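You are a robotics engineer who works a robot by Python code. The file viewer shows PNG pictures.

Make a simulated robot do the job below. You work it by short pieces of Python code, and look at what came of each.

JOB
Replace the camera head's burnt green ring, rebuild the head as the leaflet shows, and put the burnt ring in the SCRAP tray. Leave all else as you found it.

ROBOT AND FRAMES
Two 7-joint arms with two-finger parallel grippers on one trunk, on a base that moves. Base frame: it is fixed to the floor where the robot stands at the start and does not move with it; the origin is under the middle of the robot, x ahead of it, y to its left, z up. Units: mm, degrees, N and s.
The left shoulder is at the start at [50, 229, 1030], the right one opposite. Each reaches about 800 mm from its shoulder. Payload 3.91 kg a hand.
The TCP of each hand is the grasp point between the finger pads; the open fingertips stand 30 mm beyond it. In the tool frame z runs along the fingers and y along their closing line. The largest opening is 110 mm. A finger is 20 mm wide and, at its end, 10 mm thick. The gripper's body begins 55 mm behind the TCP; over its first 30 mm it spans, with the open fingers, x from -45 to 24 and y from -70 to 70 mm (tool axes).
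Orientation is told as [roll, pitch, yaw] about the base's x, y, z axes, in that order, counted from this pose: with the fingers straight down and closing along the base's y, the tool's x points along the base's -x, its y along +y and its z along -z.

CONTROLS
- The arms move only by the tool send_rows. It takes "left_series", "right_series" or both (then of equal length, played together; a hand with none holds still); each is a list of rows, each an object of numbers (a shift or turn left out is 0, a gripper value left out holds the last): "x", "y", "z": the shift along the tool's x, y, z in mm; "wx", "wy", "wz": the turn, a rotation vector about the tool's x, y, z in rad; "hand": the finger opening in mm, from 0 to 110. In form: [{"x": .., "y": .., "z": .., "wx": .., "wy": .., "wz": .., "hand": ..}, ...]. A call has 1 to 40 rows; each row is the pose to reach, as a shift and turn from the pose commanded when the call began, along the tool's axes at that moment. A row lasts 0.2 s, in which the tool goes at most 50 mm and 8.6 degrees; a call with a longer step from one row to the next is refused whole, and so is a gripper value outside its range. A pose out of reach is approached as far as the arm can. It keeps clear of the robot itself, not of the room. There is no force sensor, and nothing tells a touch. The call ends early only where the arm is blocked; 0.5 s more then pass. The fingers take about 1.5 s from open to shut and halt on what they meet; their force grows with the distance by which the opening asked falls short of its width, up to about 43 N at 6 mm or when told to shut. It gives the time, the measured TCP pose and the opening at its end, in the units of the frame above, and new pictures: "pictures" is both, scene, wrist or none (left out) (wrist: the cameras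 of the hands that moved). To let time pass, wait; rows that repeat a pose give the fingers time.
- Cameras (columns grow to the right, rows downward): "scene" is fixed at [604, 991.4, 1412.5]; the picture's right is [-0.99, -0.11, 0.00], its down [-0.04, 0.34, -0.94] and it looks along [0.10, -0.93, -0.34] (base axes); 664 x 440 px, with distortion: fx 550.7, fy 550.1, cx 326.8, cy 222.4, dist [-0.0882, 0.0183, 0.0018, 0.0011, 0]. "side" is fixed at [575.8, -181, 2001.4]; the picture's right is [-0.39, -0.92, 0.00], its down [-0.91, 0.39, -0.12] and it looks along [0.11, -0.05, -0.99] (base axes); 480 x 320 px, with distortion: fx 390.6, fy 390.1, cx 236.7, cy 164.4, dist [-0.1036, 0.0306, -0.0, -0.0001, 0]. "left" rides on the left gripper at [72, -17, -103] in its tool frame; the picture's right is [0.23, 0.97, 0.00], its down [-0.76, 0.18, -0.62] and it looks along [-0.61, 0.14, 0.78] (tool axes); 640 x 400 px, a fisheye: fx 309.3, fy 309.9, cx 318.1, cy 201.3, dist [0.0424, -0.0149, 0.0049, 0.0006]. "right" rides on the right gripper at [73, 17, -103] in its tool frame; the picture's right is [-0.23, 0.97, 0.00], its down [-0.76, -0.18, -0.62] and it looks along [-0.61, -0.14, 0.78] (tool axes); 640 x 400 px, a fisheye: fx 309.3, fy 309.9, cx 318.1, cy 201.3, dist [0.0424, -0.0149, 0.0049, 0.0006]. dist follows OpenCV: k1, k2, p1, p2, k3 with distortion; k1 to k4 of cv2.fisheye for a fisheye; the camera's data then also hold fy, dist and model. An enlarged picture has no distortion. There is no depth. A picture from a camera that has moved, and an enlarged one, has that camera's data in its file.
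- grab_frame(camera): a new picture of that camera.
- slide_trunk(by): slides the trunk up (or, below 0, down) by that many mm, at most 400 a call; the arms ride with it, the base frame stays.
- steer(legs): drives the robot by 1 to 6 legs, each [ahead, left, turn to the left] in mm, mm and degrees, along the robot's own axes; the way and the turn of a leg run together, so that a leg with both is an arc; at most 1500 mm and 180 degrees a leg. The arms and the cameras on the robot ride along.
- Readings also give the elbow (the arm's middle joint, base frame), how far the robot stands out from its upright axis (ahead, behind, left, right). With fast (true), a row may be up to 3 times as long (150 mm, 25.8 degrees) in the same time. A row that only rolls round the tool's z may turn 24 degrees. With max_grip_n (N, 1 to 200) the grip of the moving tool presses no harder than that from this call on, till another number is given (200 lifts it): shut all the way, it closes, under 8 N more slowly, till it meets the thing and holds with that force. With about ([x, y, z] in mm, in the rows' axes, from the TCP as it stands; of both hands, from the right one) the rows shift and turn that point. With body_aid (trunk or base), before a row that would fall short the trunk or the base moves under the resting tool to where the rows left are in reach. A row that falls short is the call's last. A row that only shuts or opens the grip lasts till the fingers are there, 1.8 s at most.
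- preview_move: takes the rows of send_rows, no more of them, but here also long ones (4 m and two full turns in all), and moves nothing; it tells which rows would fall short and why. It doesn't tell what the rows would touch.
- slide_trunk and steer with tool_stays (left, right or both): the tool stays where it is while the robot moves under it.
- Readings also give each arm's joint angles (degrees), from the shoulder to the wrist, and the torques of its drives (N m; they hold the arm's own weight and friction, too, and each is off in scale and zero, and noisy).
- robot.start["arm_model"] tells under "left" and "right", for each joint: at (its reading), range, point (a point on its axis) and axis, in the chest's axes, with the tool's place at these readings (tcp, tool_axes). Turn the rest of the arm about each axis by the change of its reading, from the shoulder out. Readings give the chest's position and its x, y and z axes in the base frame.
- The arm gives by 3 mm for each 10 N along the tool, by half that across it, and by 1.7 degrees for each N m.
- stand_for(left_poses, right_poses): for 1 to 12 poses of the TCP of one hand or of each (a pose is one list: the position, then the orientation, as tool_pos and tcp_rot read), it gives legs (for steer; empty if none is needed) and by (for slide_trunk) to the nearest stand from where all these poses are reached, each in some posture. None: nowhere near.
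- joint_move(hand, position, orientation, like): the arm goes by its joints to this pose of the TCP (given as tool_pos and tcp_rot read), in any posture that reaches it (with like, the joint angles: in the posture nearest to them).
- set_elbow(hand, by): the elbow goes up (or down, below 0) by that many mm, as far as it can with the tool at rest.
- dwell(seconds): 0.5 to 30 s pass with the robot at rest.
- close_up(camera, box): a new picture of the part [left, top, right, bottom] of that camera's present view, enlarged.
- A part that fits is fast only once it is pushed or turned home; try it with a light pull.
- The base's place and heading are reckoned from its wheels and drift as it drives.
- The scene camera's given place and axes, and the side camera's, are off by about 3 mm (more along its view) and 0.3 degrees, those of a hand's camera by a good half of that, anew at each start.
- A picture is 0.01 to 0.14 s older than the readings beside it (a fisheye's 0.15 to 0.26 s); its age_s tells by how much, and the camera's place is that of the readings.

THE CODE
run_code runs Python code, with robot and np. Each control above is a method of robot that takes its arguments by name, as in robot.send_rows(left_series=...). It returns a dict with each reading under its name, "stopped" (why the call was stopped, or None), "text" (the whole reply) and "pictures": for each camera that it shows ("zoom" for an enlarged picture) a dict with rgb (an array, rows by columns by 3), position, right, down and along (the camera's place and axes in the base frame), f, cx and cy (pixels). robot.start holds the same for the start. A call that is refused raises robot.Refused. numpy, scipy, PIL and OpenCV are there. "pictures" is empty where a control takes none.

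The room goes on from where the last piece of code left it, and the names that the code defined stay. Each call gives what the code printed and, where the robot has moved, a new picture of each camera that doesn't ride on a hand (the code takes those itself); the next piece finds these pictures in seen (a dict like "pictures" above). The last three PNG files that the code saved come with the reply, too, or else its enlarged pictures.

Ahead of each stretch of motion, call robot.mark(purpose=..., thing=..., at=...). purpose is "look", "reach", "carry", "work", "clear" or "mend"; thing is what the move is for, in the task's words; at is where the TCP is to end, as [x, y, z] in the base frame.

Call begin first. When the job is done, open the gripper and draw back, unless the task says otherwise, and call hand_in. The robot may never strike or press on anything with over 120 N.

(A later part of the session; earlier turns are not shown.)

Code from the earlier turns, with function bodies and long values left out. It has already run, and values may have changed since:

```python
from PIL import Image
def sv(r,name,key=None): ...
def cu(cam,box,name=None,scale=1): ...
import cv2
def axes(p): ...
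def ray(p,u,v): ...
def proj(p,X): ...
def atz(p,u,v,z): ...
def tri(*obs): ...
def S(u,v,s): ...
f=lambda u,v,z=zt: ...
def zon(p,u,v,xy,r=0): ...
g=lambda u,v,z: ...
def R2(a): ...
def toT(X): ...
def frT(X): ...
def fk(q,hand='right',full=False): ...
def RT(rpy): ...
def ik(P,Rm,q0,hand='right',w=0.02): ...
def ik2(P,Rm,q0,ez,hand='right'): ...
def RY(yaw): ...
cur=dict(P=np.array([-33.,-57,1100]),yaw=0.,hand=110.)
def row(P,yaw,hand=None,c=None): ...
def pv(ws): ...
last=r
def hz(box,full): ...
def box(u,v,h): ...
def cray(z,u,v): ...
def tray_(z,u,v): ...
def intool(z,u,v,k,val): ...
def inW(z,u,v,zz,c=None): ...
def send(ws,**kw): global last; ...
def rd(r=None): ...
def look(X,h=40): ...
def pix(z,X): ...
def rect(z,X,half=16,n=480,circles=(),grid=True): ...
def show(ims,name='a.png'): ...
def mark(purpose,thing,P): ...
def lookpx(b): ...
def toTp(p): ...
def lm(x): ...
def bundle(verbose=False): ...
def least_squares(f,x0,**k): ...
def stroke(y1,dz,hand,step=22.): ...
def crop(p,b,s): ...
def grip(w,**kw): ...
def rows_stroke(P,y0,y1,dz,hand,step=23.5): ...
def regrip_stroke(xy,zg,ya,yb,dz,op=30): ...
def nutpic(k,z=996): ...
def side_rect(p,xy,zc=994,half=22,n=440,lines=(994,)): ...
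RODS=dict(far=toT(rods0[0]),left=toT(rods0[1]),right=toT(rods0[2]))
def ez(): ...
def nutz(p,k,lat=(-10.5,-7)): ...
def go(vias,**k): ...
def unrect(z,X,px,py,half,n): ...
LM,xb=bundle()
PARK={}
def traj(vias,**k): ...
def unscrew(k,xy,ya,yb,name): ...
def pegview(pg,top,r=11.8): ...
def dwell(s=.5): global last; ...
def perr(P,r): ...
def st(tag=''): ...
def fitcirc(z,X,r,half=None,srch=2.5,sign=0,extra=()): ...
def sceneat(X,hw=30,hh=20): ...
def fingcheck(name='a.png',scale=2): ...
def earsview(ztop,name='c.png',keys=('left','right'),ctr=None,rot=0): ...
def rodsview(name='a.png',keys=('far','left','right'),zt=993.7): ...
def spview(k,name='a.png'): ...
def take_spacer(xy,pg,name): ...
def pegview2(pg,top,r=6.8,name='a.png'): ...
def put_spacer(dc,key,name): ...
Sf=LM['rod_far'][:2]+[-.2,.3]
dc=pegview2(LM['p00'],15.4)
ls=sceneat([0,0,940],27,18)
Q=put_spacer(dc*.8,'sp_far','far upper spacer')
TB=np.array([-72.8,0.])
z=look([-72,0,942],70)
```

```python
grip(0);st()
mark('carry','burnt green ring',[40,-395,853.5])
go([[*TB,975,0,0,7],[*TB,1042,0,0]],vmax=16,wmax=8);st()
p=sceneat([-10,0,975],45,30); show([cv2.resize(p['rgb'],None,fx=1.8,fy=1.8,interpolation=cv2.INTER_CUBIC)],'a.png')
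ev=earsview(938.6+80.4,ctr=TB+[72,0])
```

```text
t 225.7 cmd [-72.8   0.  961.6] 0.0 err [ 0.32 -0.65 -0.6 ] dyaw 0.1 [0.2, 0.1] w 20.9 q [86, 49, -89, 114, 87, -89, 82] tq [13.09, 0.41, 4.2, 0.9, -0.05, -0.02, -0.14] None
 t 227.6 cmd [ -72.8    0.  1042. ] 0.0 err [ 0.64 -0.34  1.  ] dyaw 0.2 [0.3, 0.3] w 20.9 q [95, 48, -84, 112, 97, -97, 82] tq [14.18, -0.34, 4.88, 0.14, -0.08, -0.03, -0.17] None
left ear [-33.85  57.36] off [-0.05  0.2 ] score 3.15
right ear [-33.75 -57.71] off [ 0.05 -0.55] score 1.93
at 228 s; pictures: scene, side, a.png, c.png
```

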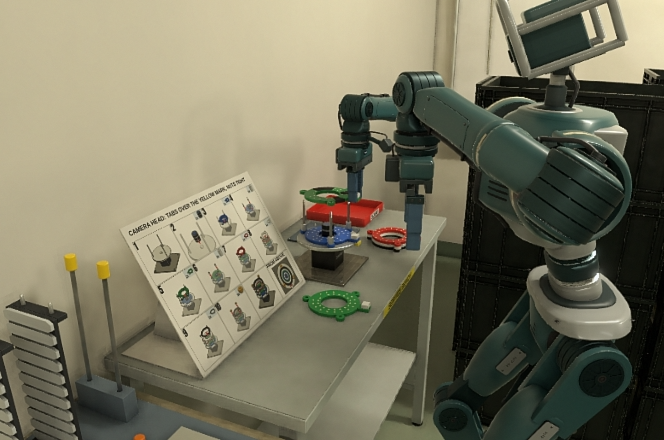

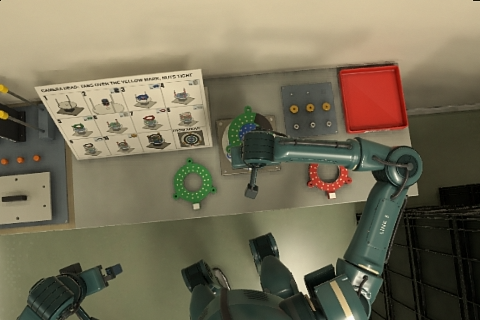

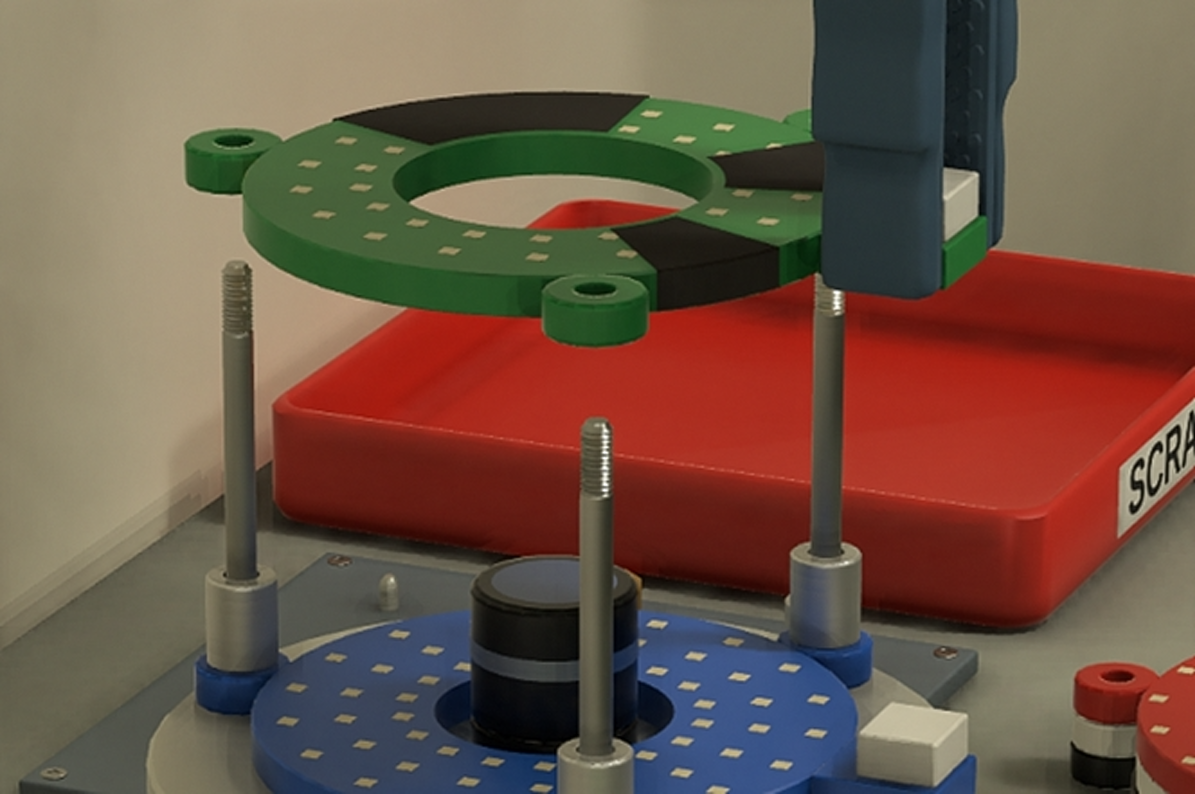

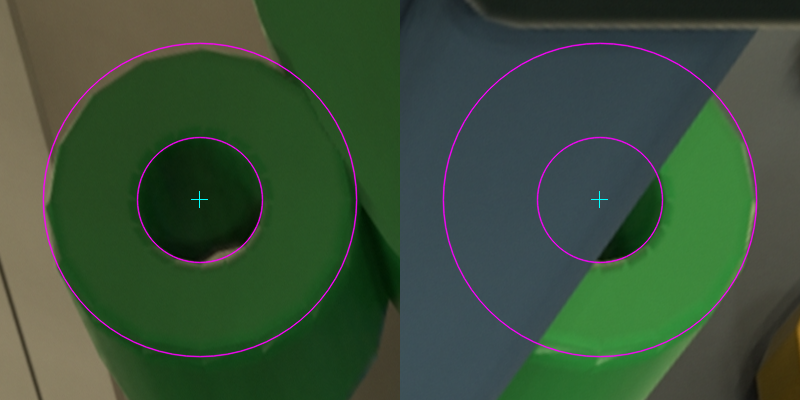

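```python
TT=np.array([40.,-396])
go([[-25,-190,1042,0,0],[*TT,950,0,0],[*TT,868,0,0],[*TT,854,0,0,8]],wmax=8,blend=35);st();print(toT(last['right_elbow']))
Image.fromarray(robot.grab_frame(camera='right')['pictures']['right']['rgb']).save('a.png')
p=cu('side',[320,55,420,140],'b.png',2)
za=look([*TT,830],70)
# the new ring, from both fixed cameras
NR=np.array([toT(q) for q in [[771.02,-108.09],[687.85,-29.45],[661.57,-140.95]]]); NC=NR.mean(0)
nrot=np.mean([np.degrees(np.arctan2(*(NR[i]-NC)[::-1]))-a for i,a in enumerate((0,120,-120))]); print(NC,nrot)
```

```text
t 231.4 cmd [  40. -396.  854.] 0.0 err [-0.32 -0.83  0.  ] dyaw -0.0 [0.0, -0.1] w 20.9 q [71, 78, -91, 69, 94, -70, 8] tq [8.11, 4.53, 3.9, -0.03, -0.13, -0.06, -0.22] None
[-251.46 -418.68 1140.8 ]
[-92.83 178.09] 4.060124835729875
at 231 s; pictures: scene, side, a.png, b.png
```

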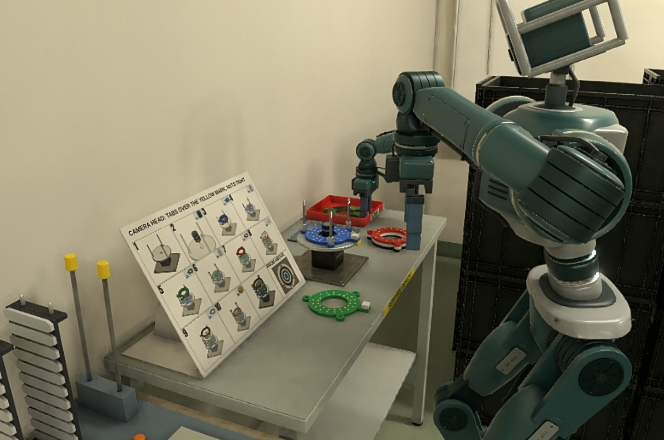

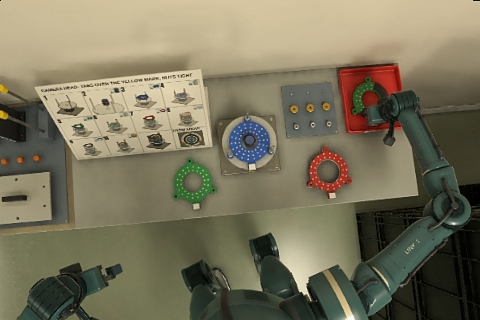

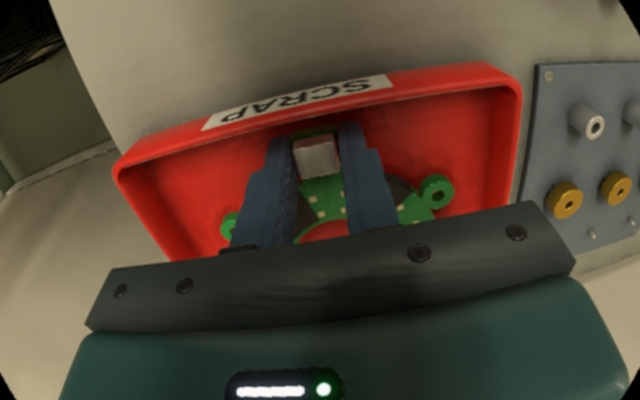

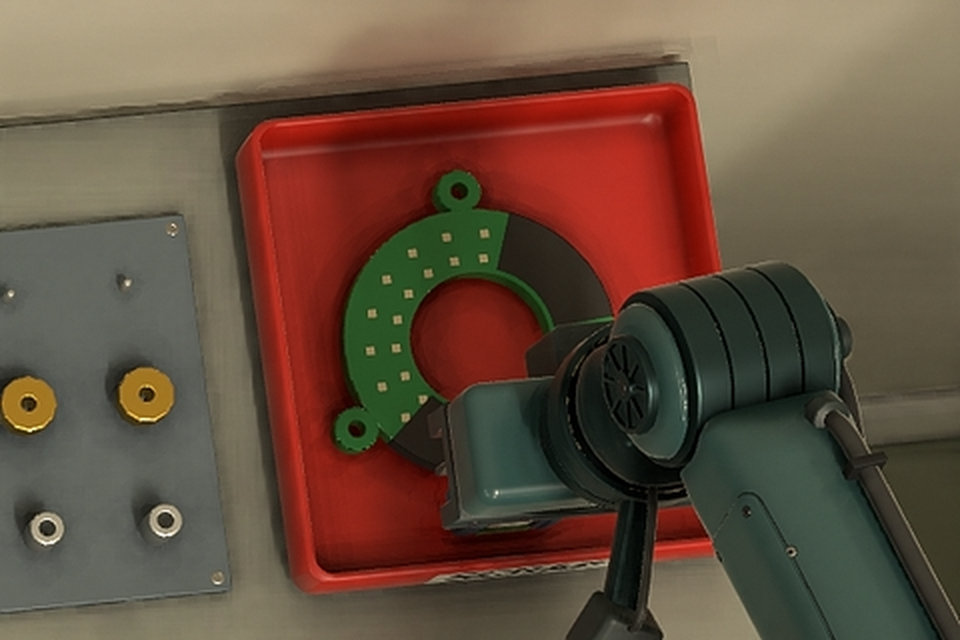

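```python
mark('clear','burnt green ring',[*TT,930]); grip(33)
zb=look([*TT,830],70); show([za['rgb'],zb['rgb']],'b.png')
NT=NC+[-.65,-.26]+R2(nrot)@[-72.1,0]; print(NT)
way=[[*TT,935,0,33],[-90,-120,1045,1,33],[-150,90,1045,3,33],[*NT,960,nrot,33],[*NT,876,nrot,33]]
t=pv(way+[[*NT,851,nrot]]); print(t)
if 'every row' in t:
    mark('reach','new green ring',[*NT,851.5])
    go(way,wmax=8,blend=35);st()
    ev=earsview(828,ctr=NC+[-.65,-.26],rot=nrot,name='c.png')
    z=look([*NT,830],60); show([z['rgb'],rect(z,[*NT,828],half=20,n=640)],'a.png')
```

```text
[-165.4   172.73]
every row is in reach
 t 237.1 cmd [-165.4   172.73  876.  ] 4.1 err [-1.14 -0.77  0.6 ] dyaw -0.1 [0.2, 0.0] w 33.4 q [81, 14, -100, 102, 79, -80, 102] tq [14.04, -0.71, 4.6, 1.44, -0.12, 0.02, -0.17] None
left ear [-131.84  231.96] off [-1.4  -0.55] score 3.23
right ear [-121.5   116.98] off [ 0.85 -1.5 ] score 0.65
at 237 s; pictures: scene, side, b.png, c.png, a.png
```

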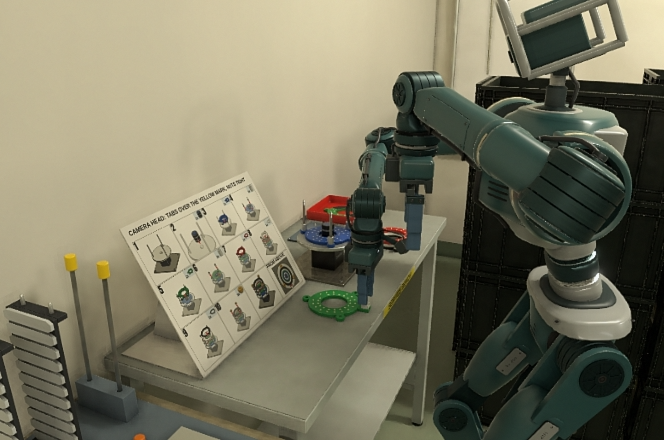

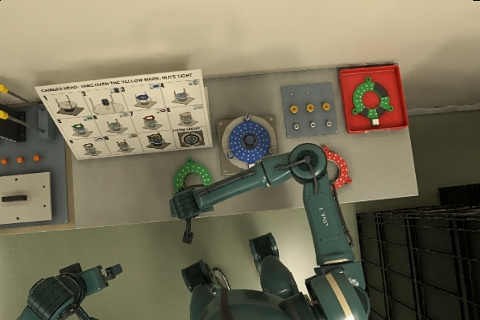

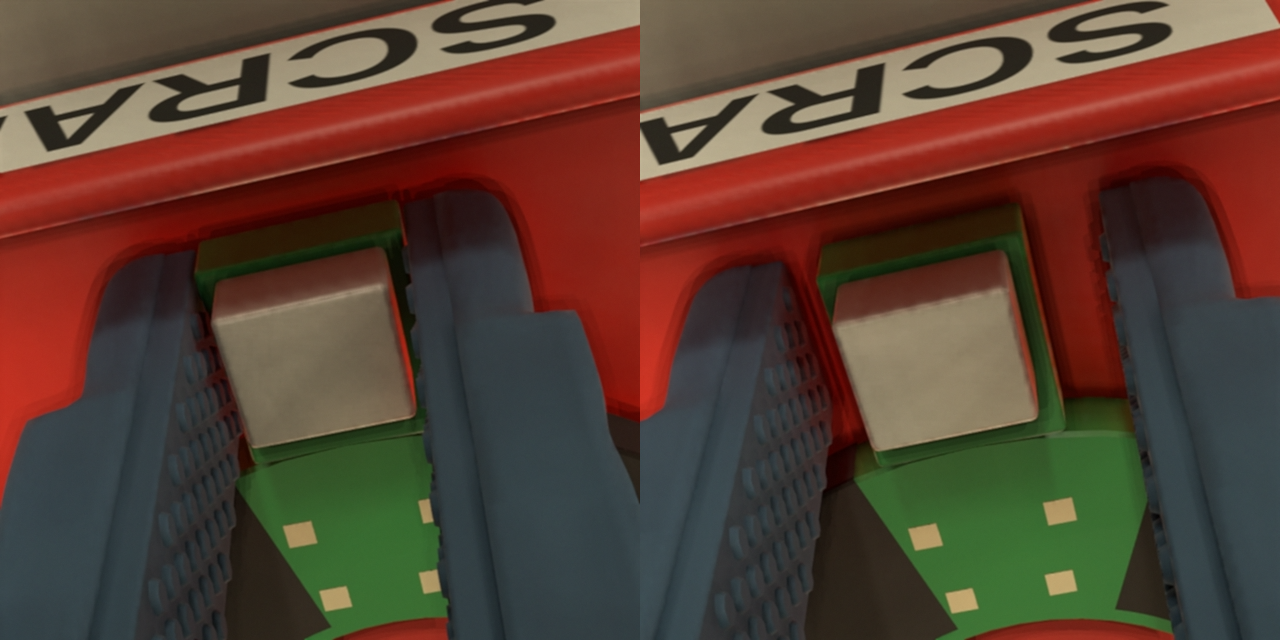

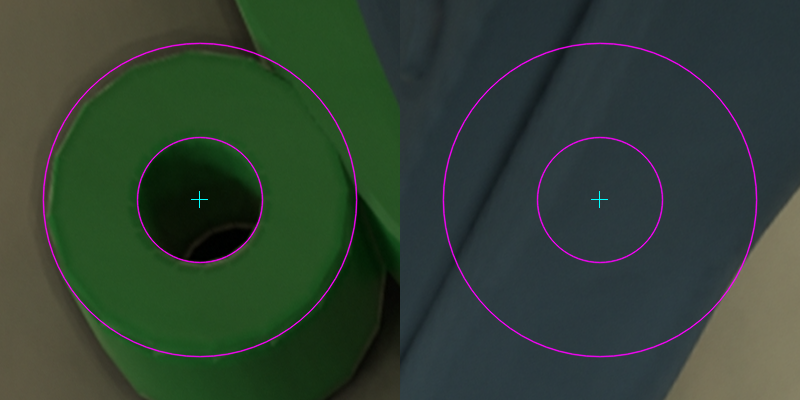

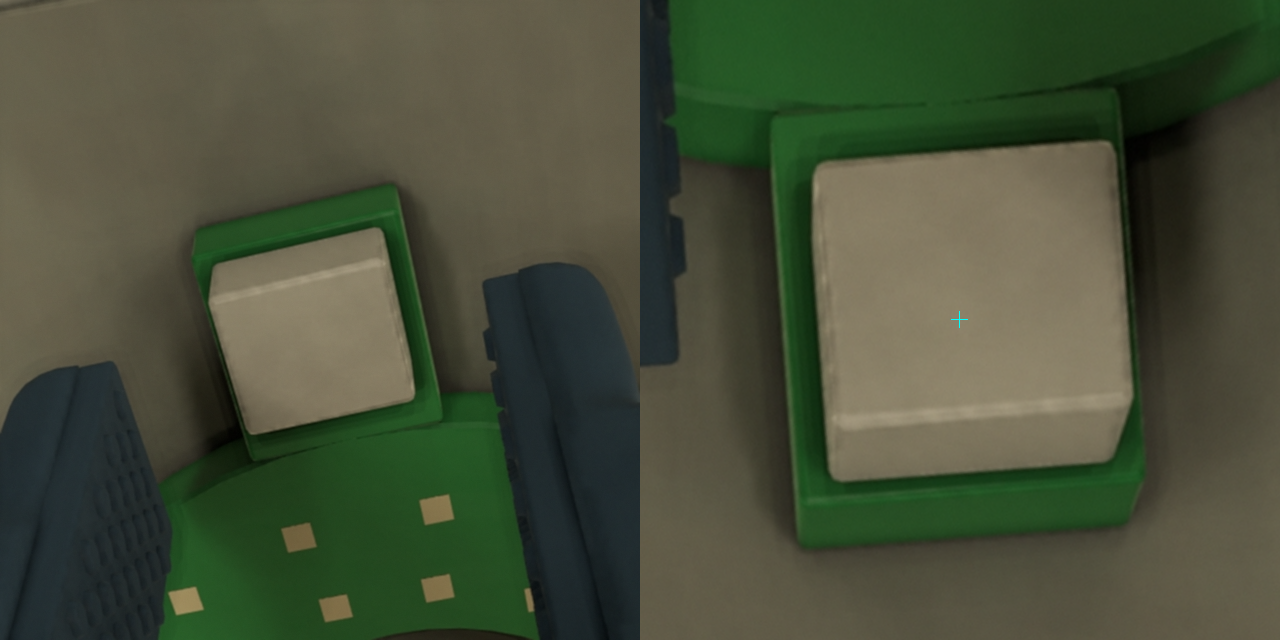

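```python
NG=NT+[-.3,0]
go([[*NG,851.4,nrot,33]],vmax=14,wmax=8);st()
fingcheck('b.png',1.2)
grip(0);st()
mark('carry','new green ring',[*TB,961.6])
go([[*NG,868,nrot,0,8],[*NG,1000,nrot,0],[-150,150,1050,3,0],[*TB,1050,0,0],[*TB,1030,0,0,10]],vmax=32,wmax=8,blend=22);st()
def scenecheck(zt,name='a.png',keys=('far','left','right'),half=16):
    """scene views of each rod tip, with the ring's ear above it"""
    ims=[]
    for k in keys:
        p=sceneat([*RODS[k],zt],14,10); im=side_rect(p,RODS[k],zc=zt,half=half,n=480,lines=()); cv2.line(im,(240,0),(240,480),(0,255,255),1); ims.append(im)
    show(ims,name)
scenecheck(1000)
ev=earsview(1007,ctr=TB+[72,0]); 
```

```text
t 238.1 cmd [-165.7   172.73  851.4 ] 4.1 err [-0.91  0.14  0.9 ] dyaw -0.1 [0.2, 0.1] w 33.4 q [79, 14, -101, 100, 77, -78, 102] tq [13.73, -0.64, 4.38, 1.47, -0.12, 0.03, -0.11] None
mm/px 0.123
 t 238.9 cmd [-165.7   172.73  851.4 ] 4.1 err [-0.94  0.24  0.9 ] dyaw -0.1 [0.2, 0.0] w 21.4 q [79, 14, -101, 100, 77, -78, 102] tq [14.42, -0.53, 4.31, 1.45, -0.01, -0.09, -0.14] None
 t 242.7 cmd [ -72.8    0.  1030. ] 0.0 err [-0.43 -0.25  0.3 ] dyaw 0.1 [0.1, 0.2] w 21.4 q [95, 48, -86, 113, 96, -96, 82] tq [13.7, -0.74, 4.83, 0.0, -0.18, 0.04, -0.14] None
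left ear [-35.05  56.76] off [-1.25 -0.4 ] score 2.68
right ear [-35.   -56.16] off [-1.2  1. ] score 1.46
at 243 s; pictures: scene, side, b.png, a.png, c.png
```

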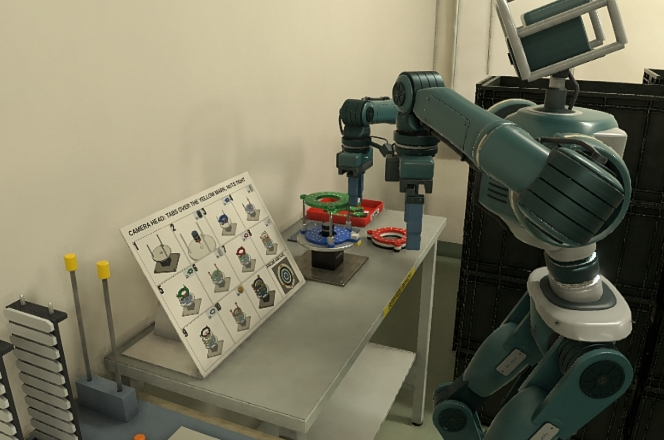

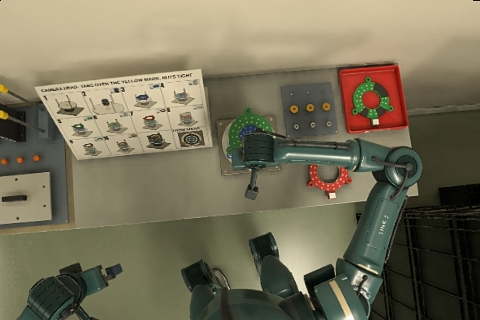

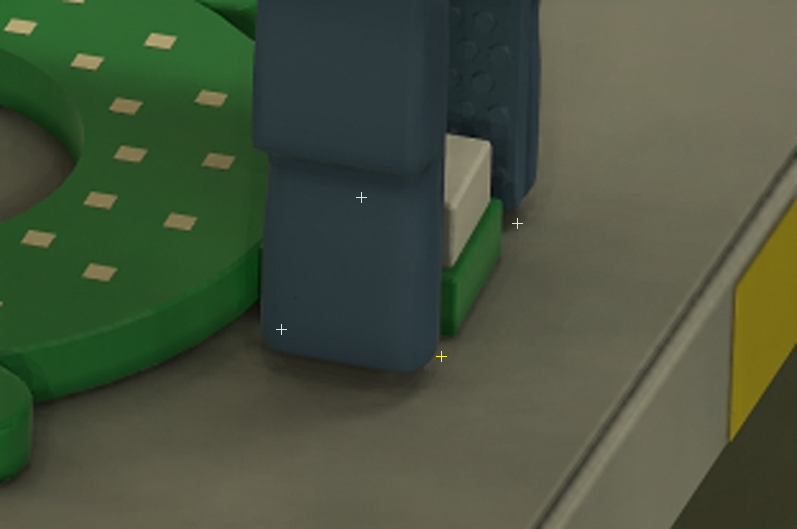

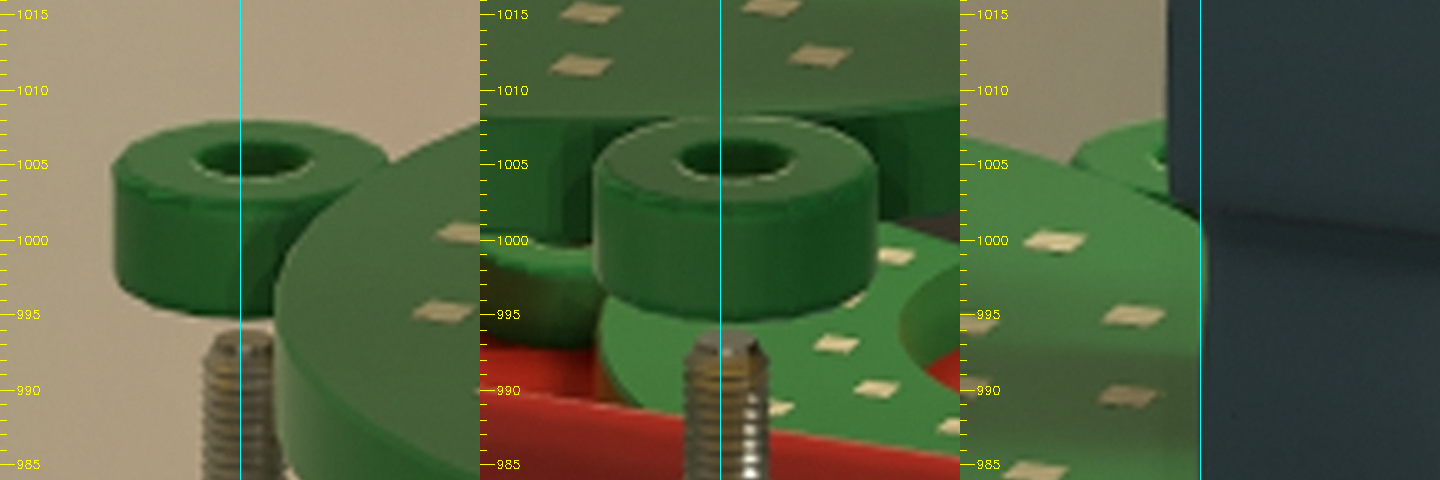

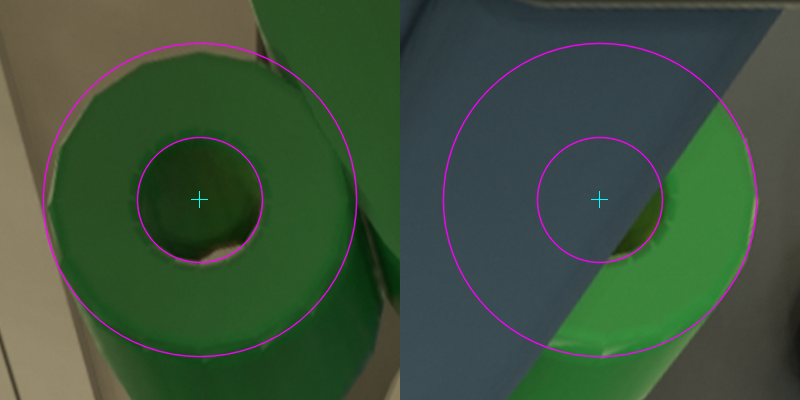

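```python
ims=[]
for k in ('left','right'):
    X=np.r_[LM['rod_'+k][:2],930.6]; z=look(X,26); c,s=fitcirc(z,X,6.8); print(k,(c-X)[:2],s); ims.append(rect(z,X,half=12,n=400,circles=(3,6.8)))
X=np.array([-80,-.26,912.6]); z=look(X,40); ims.append(rect(z,X,half=20,n=400))
show(ims,'a.png')
z=look([-34,57,985],45); show([z['rgb'],rect(z,[*LM['rod_left'][:2],985],half=12,n=480,circles=(3,))],'b.png')
p=cu('side',[228,100,272,140],'c.png',2)
```

```text
left [-1.   -0.25] 1.8884111393705854
right [-0.85  1.5 ] 1.3334322847338704
at 243 s; pictures: a.png, b.png, c.png
```

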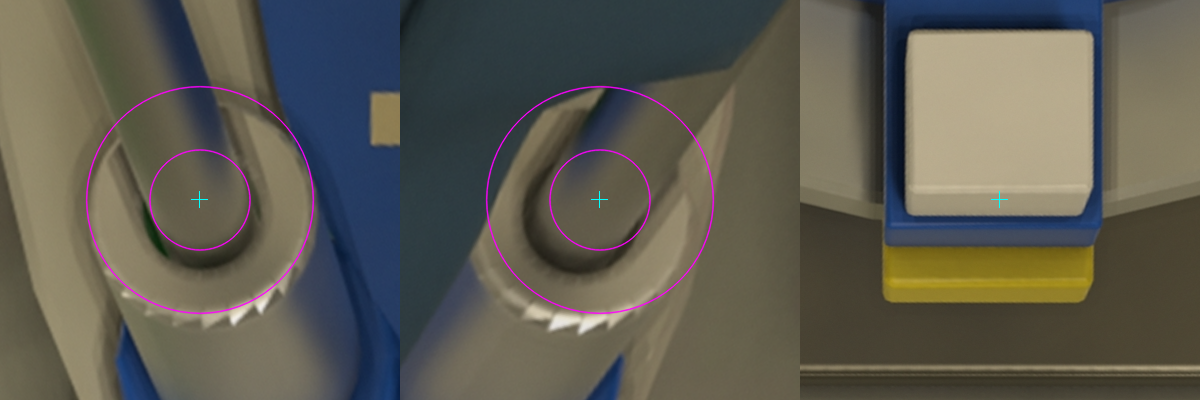

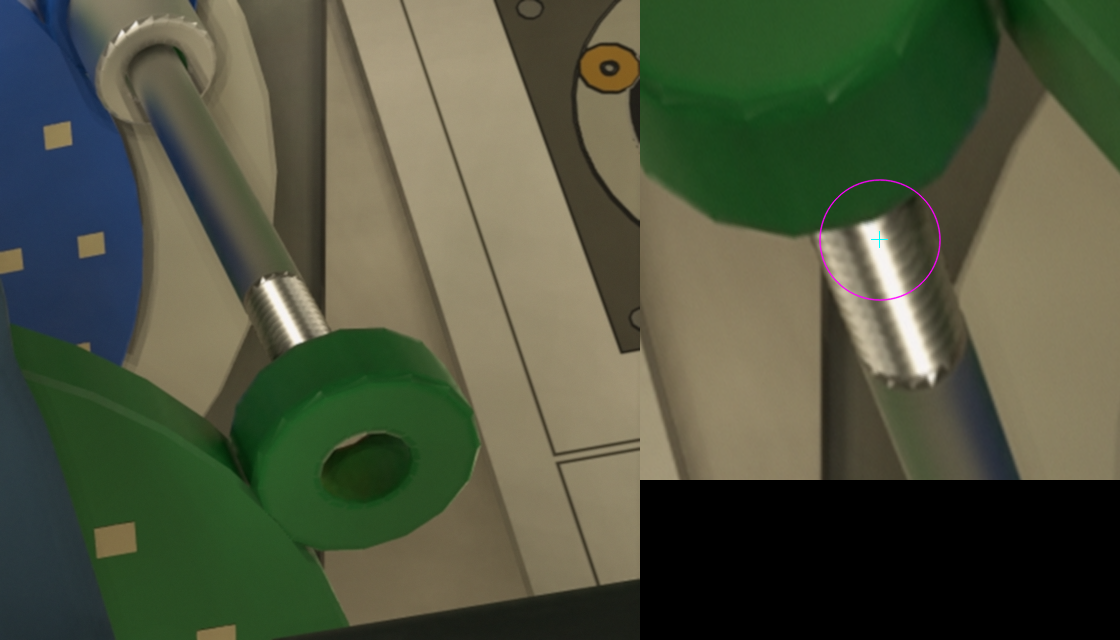

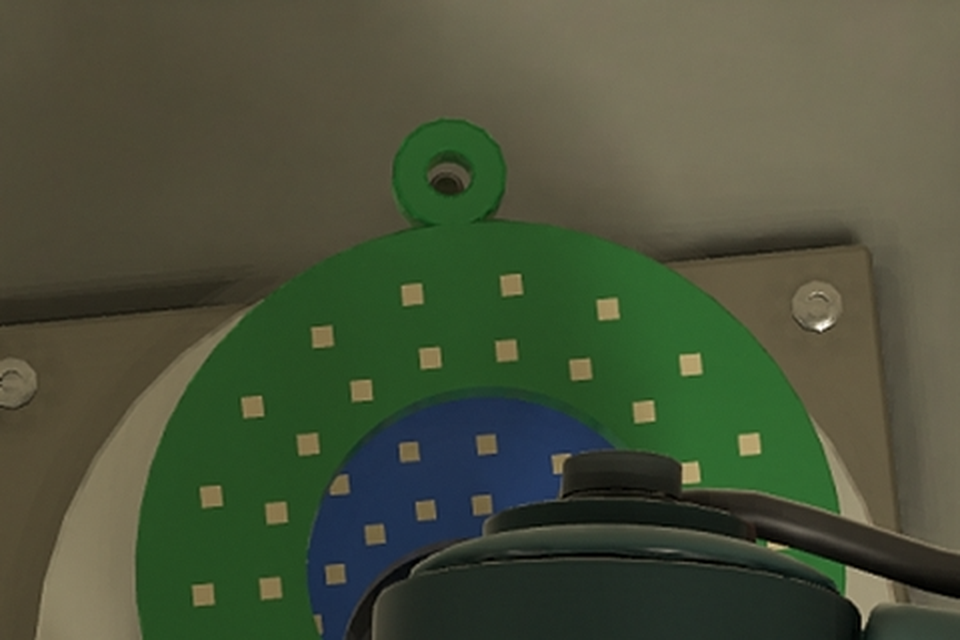

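```python
TB2=TB+[.7,.3]
go([[*TB2,1028,0,0],[*TB2,1016,0,0]],vmax=4,wmax=8,blend=1);st()
scenecheck(990)
```

```text
t 243.8 cmd [ -72.1    0.3 1016. ] 0.0 err [-1.94  0.35 -0.1 ] dyaw 0.1 [0.2, 0.2] w 21.4 q [93, 48, -86, 113, 94, -95, 82] tq [13.57, 0.36, 4.69, 0.59, -0.24, 0.04, -0.17] None
at 244 s; pictures: scene, side, a.png
```

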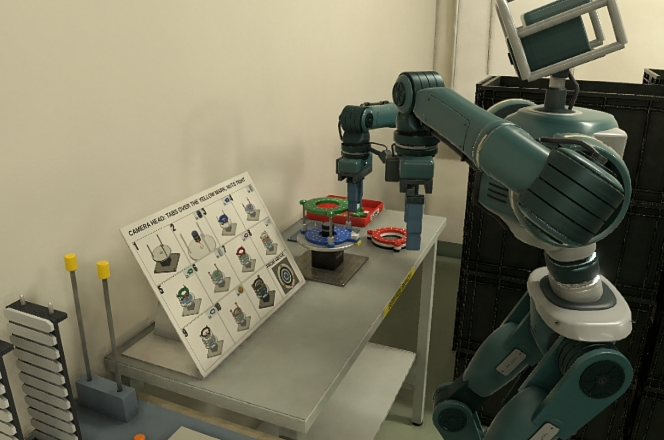

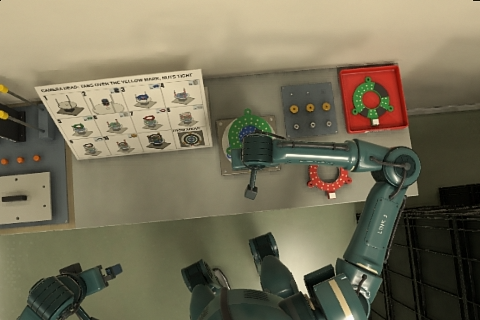

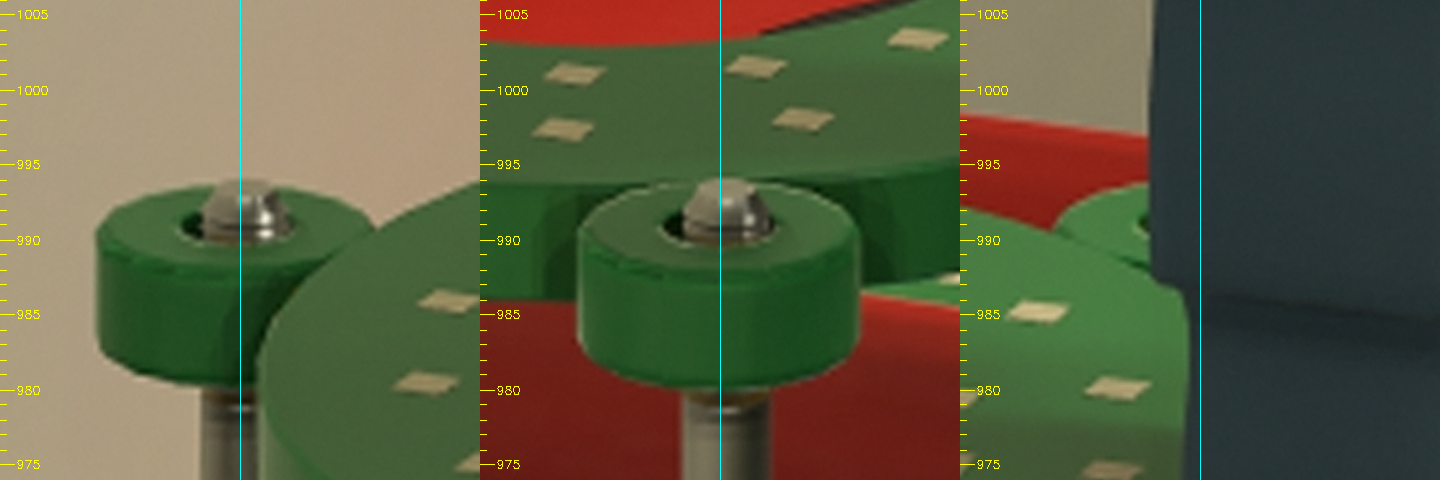

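```python
TB3=TB+[.3,.2]
go([[*TB3,974,0,0],[*TB3,963.0,0,0,6]],vmax=13,wmax=8);st()
pa=sceneat([-10,0,935],42,28)
mark('clear','new green ring',[*TB3,1040]); grip(32)
pb=sceneat([-10,0,935],42,28); show([pa['rgb'],pb['rgb']],'b.png')
scenecheck(933,'c.png')
```

```text
t 245.3 cmd [-72.5   0.2 963. ] 0.0 err [-0.63 -1.78  0.6 ] dyaw 0.1 [0.1, 0.1] w 21.5 q [87, 48, -89, 114, 88, -90, 82] tq [12.55, 0.34, 4.34, 0.28, -0.23, -0.04, -0.09] None
at 246 s; pictures: scene, side, b.png, c.png
```

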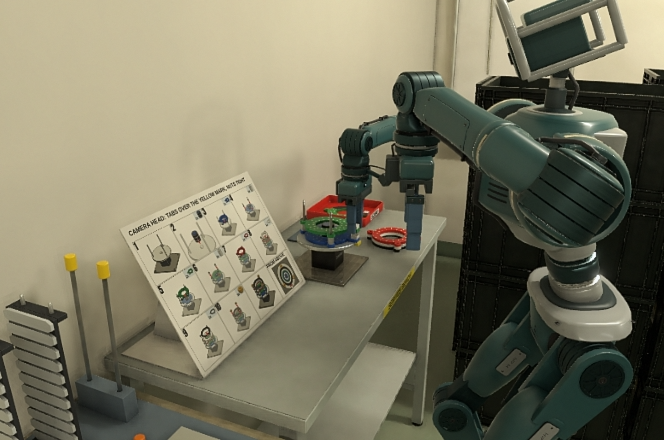

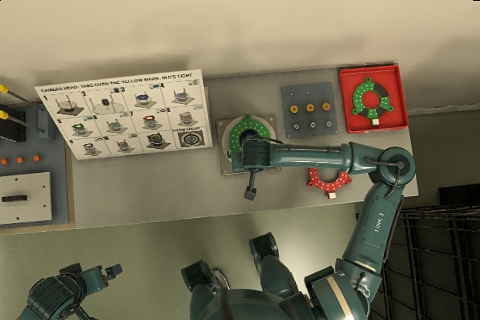

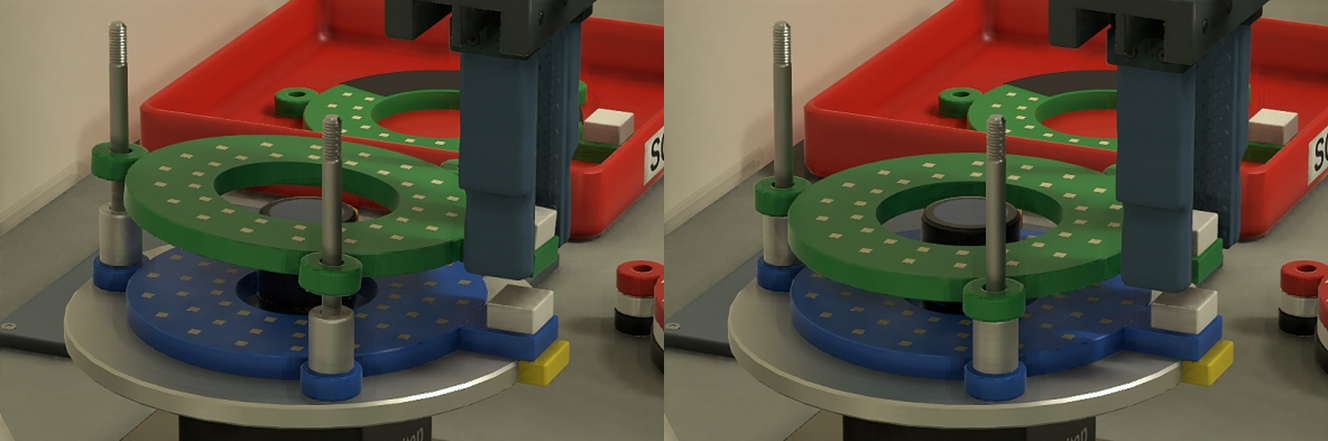

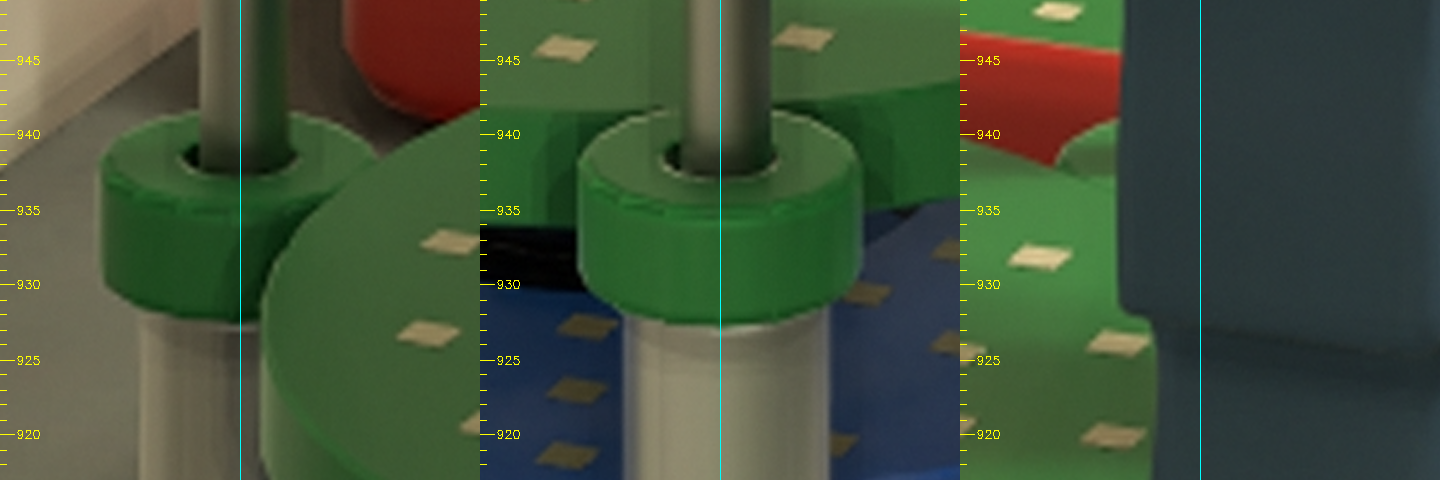

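```python
def fetch_spacer(key,name,first):
    Q=PARK[key][:2]
    mark('reach',name,[*Q,859.8])
    a=cur['P'][:2].copy(); m=Q+(a-Q)/np.linalg.norm(a-Q)*8
    go([[*a,1050,0,cur['hand'],30],[*m,1042,0,24],[*Q,960,0,23],[*Q,880,0,23],[*Q,860.0,0,23,14]],wmax=8,blend=18);st()
    z=look([*Q,838],50); c2,s2=fitcirc(z,[*Q,844.0],3.5,extra=(6.8,)); print('spacer-tcp',(c2-cur['P'])[:2],s2)
    show([z['rgb'],rect(z,c2,half=10,n=400,circles=(3.5,6.8))],'a.png'); return (c2-cur['P'])[:2]
d=fetch_spacer('sp_far','far upper spacer',True)
scenecheck(933,'c.png')
p=sceneat([-10,0,940],42,28); show([cv2.resize(p['rgb'],None,fx=1.6,fy=1.6,interpolation=cv2.INTER_CUBIC)],'b.png')
```

```text
t 249.4 cmd [  44.74 -149.46  860.  ] 0.0 err [ 0.54 -0.83 -0.2 ] dyaw 0.2 [0.0, 0.2] w 22.8 q [75, 59, -90, 87, 83, -76, 46] tq [12.75, 2.87, 4.7, 1.13, -0.11, 0.06, -0.19] None
spacer-tcp [-1.75 -0.4 ] 6.002261516101121
at 249 s; pictures: scene, side, a.png, c.png, b.png
```

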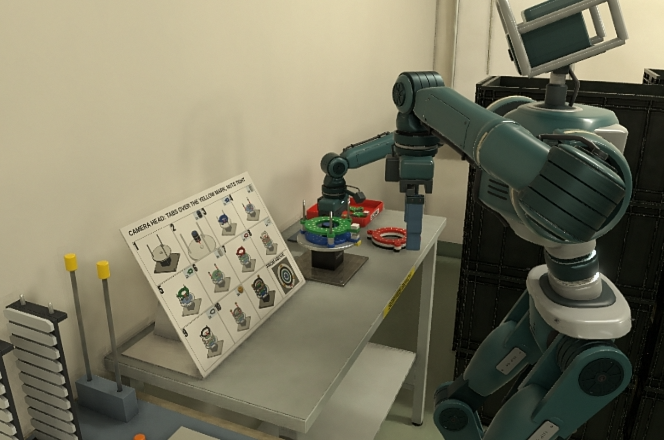

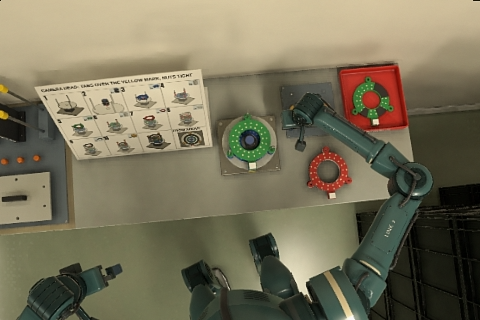

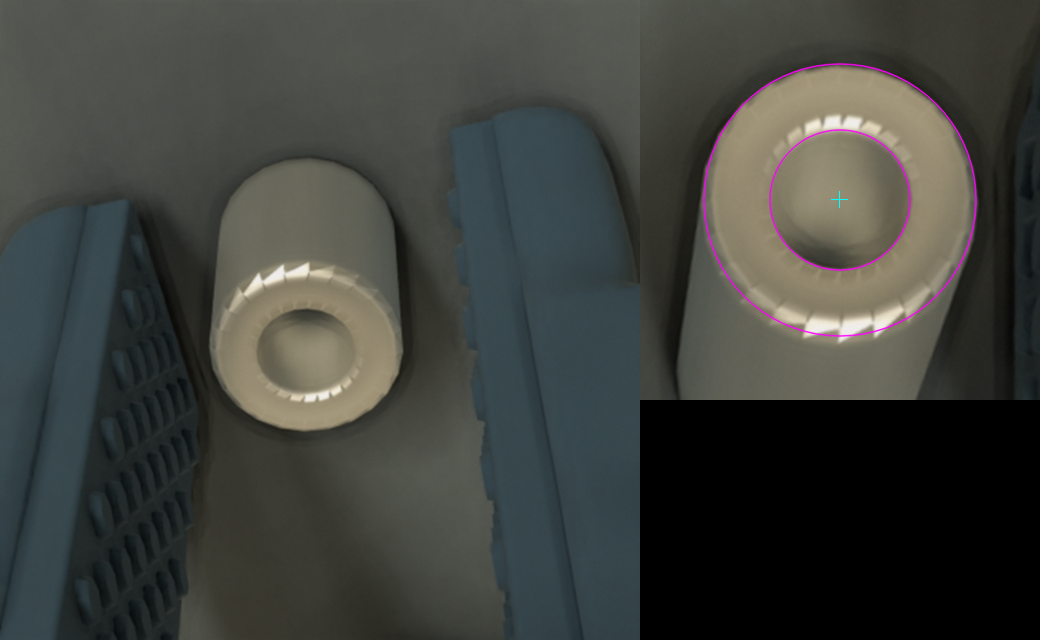

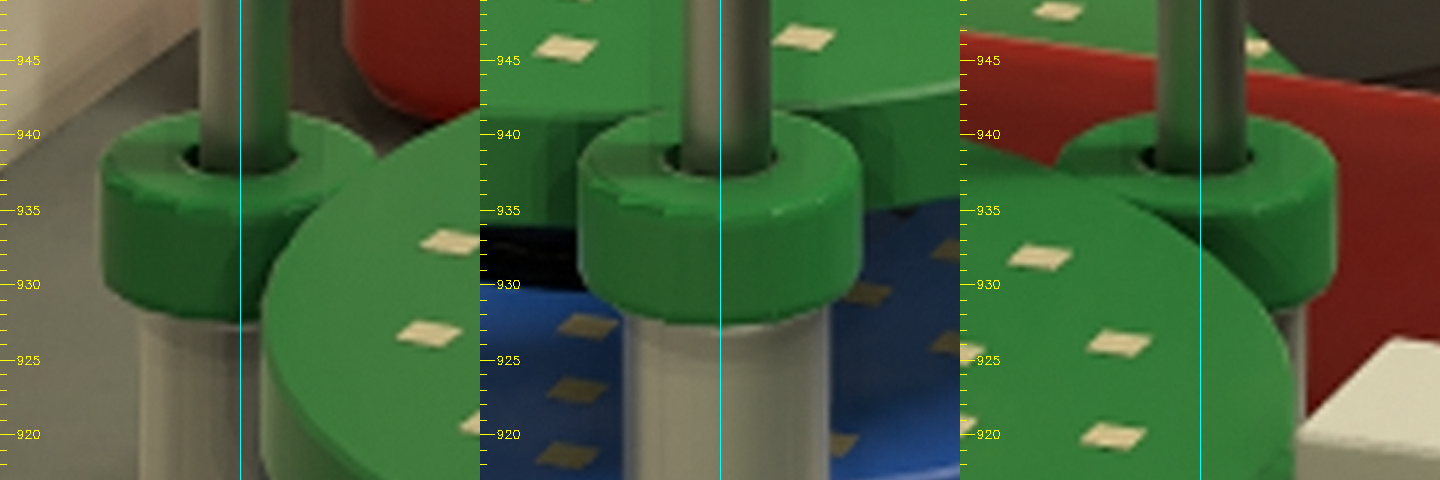

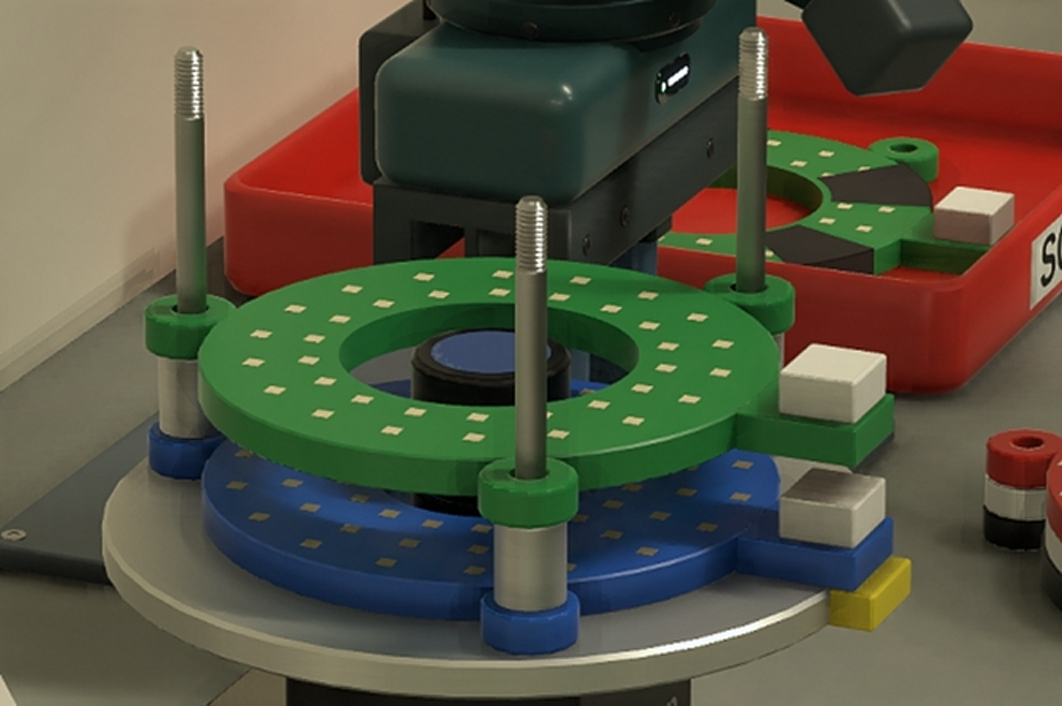

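```python
def carry_spacer(d,k,name):
    Q=cur['P'][:2]+d*.7
    send([[*Q,860.0,0,19],[*Q,860.0,0,0]]);st()
    R=LM['rod_'+k][:2]
    mark('carry',name,[*R,972.5])
    m=Q+(R-Q)/np.linalg.norm(R-Q)*8
    go([[*Q,872,0,0,10],[*Q,980,0,0],[*m,1058,0,0],[*R,1062,0,0],[*R,1047,0,0,10]],wmax=8,blend=18);st()
    return rodalign(k,16.0,6.8,3.5)
def rodalign(k,top,r,rh,name='a.png'):
    X=np.r_[LM['rod_'+k][:2],993.5]
    z=look((X+cur['P']-[0,0,top])/2,50)
    c,s=max((fitcirc(z,X,1.95,sign=sg,srch=3) for sg in (1,-1)),key=lambda t:t[1]); c2,s2=fitcirc(z,[*cur['P'][:2],cur['P'][2]-top],rh,extra=(r,))
    print('tip-tcp',(c-cur['P'])[:2],round(s,2),'part-tcp',(c2-cur['P'])[:2],round(s2,2),'corr',(c-c2)[:2])
    p=sceneat([*RODS[k],1008],20,14); im=side_rect(p,RODS[k],zc=1008,half=24,n=480,lines=()); cv2.line(im,(240,0),(240,480),(0,255,255),1)
    show([z['rgb'],rect(z,c,half=7,n=280,circles=(2,)),rect(z,c2,half=r+3,n=400,circles=(rh,r)),im],name); return (c-c2)[:2]
dc=carry_spacer(d,'far','far upper spacer')
```

```text
t 250.0 cmd [  43.51 -149.74  860.  ] 0.0 err [ 0.39 -1.51  0.3 ] dyaw 0.2 [0.0, 0.1] w 12.7 q [75, 59, -90, 88, 83, -76, 46] tq [12.04, 2.36, 4.04, 1.08, 0.12, -0.04, -0.18] None
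 t 253.1 cmd [  65.35   -0.17 1047.  ] 0.0 err [-0.33 -0.8  -0.2 ] dyaw 0.1 [0.0, 0.1] w 12.7 q [94, 38, -84, 77, 91, -99, 57] tq [16.23, 0.33, 4.12, 0.82, -0.06, 0.02, -0.12] None
tip-tcp [-0.55  1.8 ] 1.92 part-tcp [-0.5   0.15] 4.69 corr [-0.05  1.65]
at 253 s; pictures: scene, side, a.png
```

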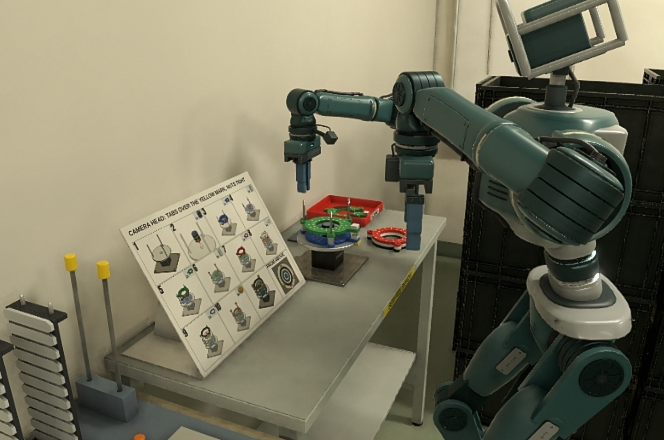

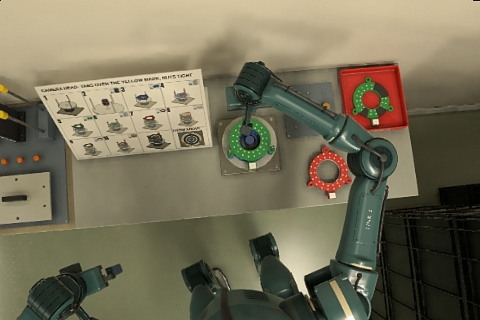

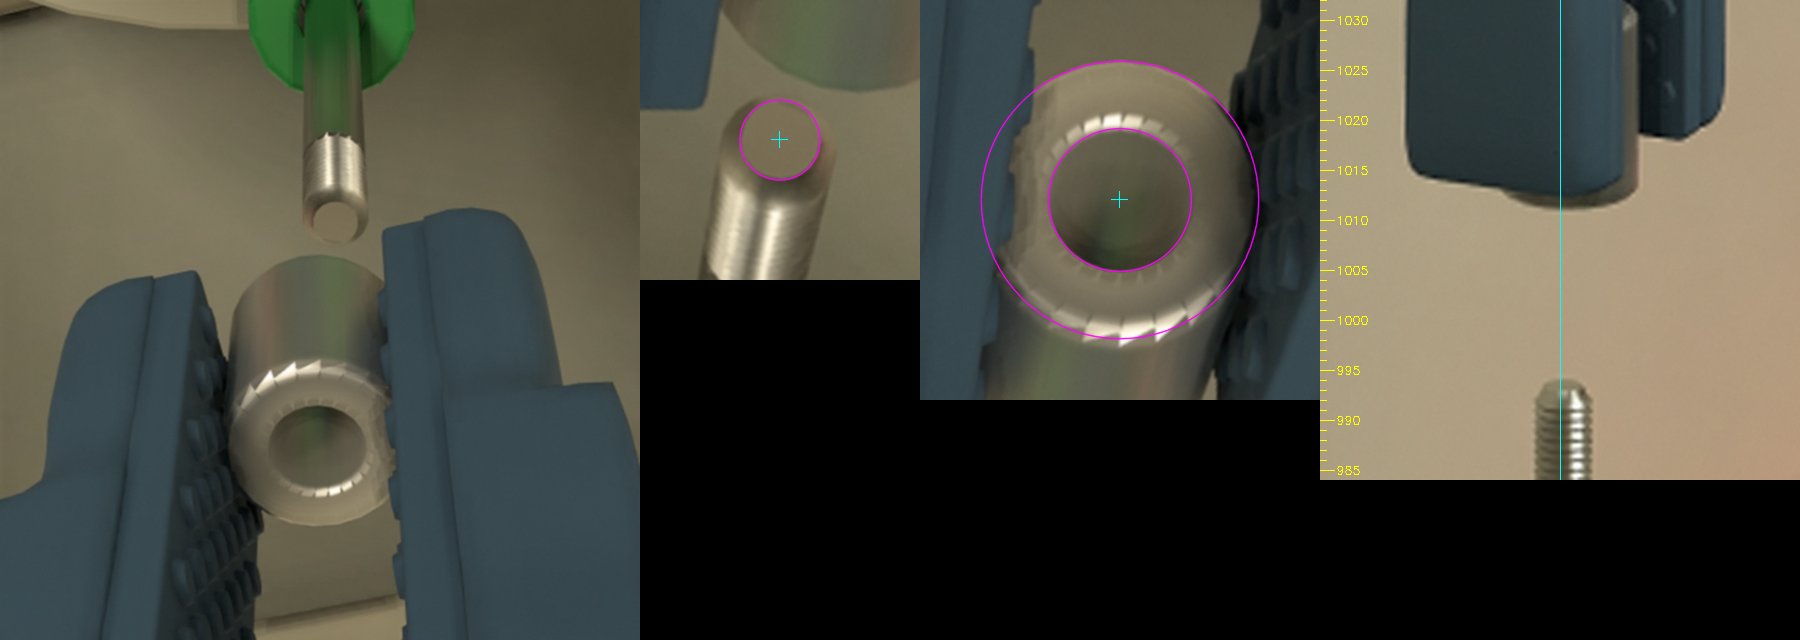

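```python
def start_spacer(dc,k):
    Q=cur['P'][:2]+dc
    go([[*Q,1033,0,0],[*Q,1019,0,0,4]],vmax=9,wmax=8,blend=2);st()
    p=sceneat([*RODS[k],995],20,14); im=side_rect(p,RODS[k],zc=995,half=24,n=480,lines=(985.3,))
    z=look([*Q,1000],50); show([z['rgb'],im],'a.png'); return Q
Q=start_spacer(dc*.8,'far')
```

```text
t 254.7 cmd [  65.31    1.15 1019.  ] 0.0 err [ 0.03 -1.18 -1.4 ] dyaw 0.1 [0.0, 0.2] w 12.7 q [91, 38, -85, 78, 90, -96, 58] tq [16.63, 0.4, 4.41, 0.95, -0.08, 0.01, -0.11] None
at 255 s; pictures: scene, side, a.png
```

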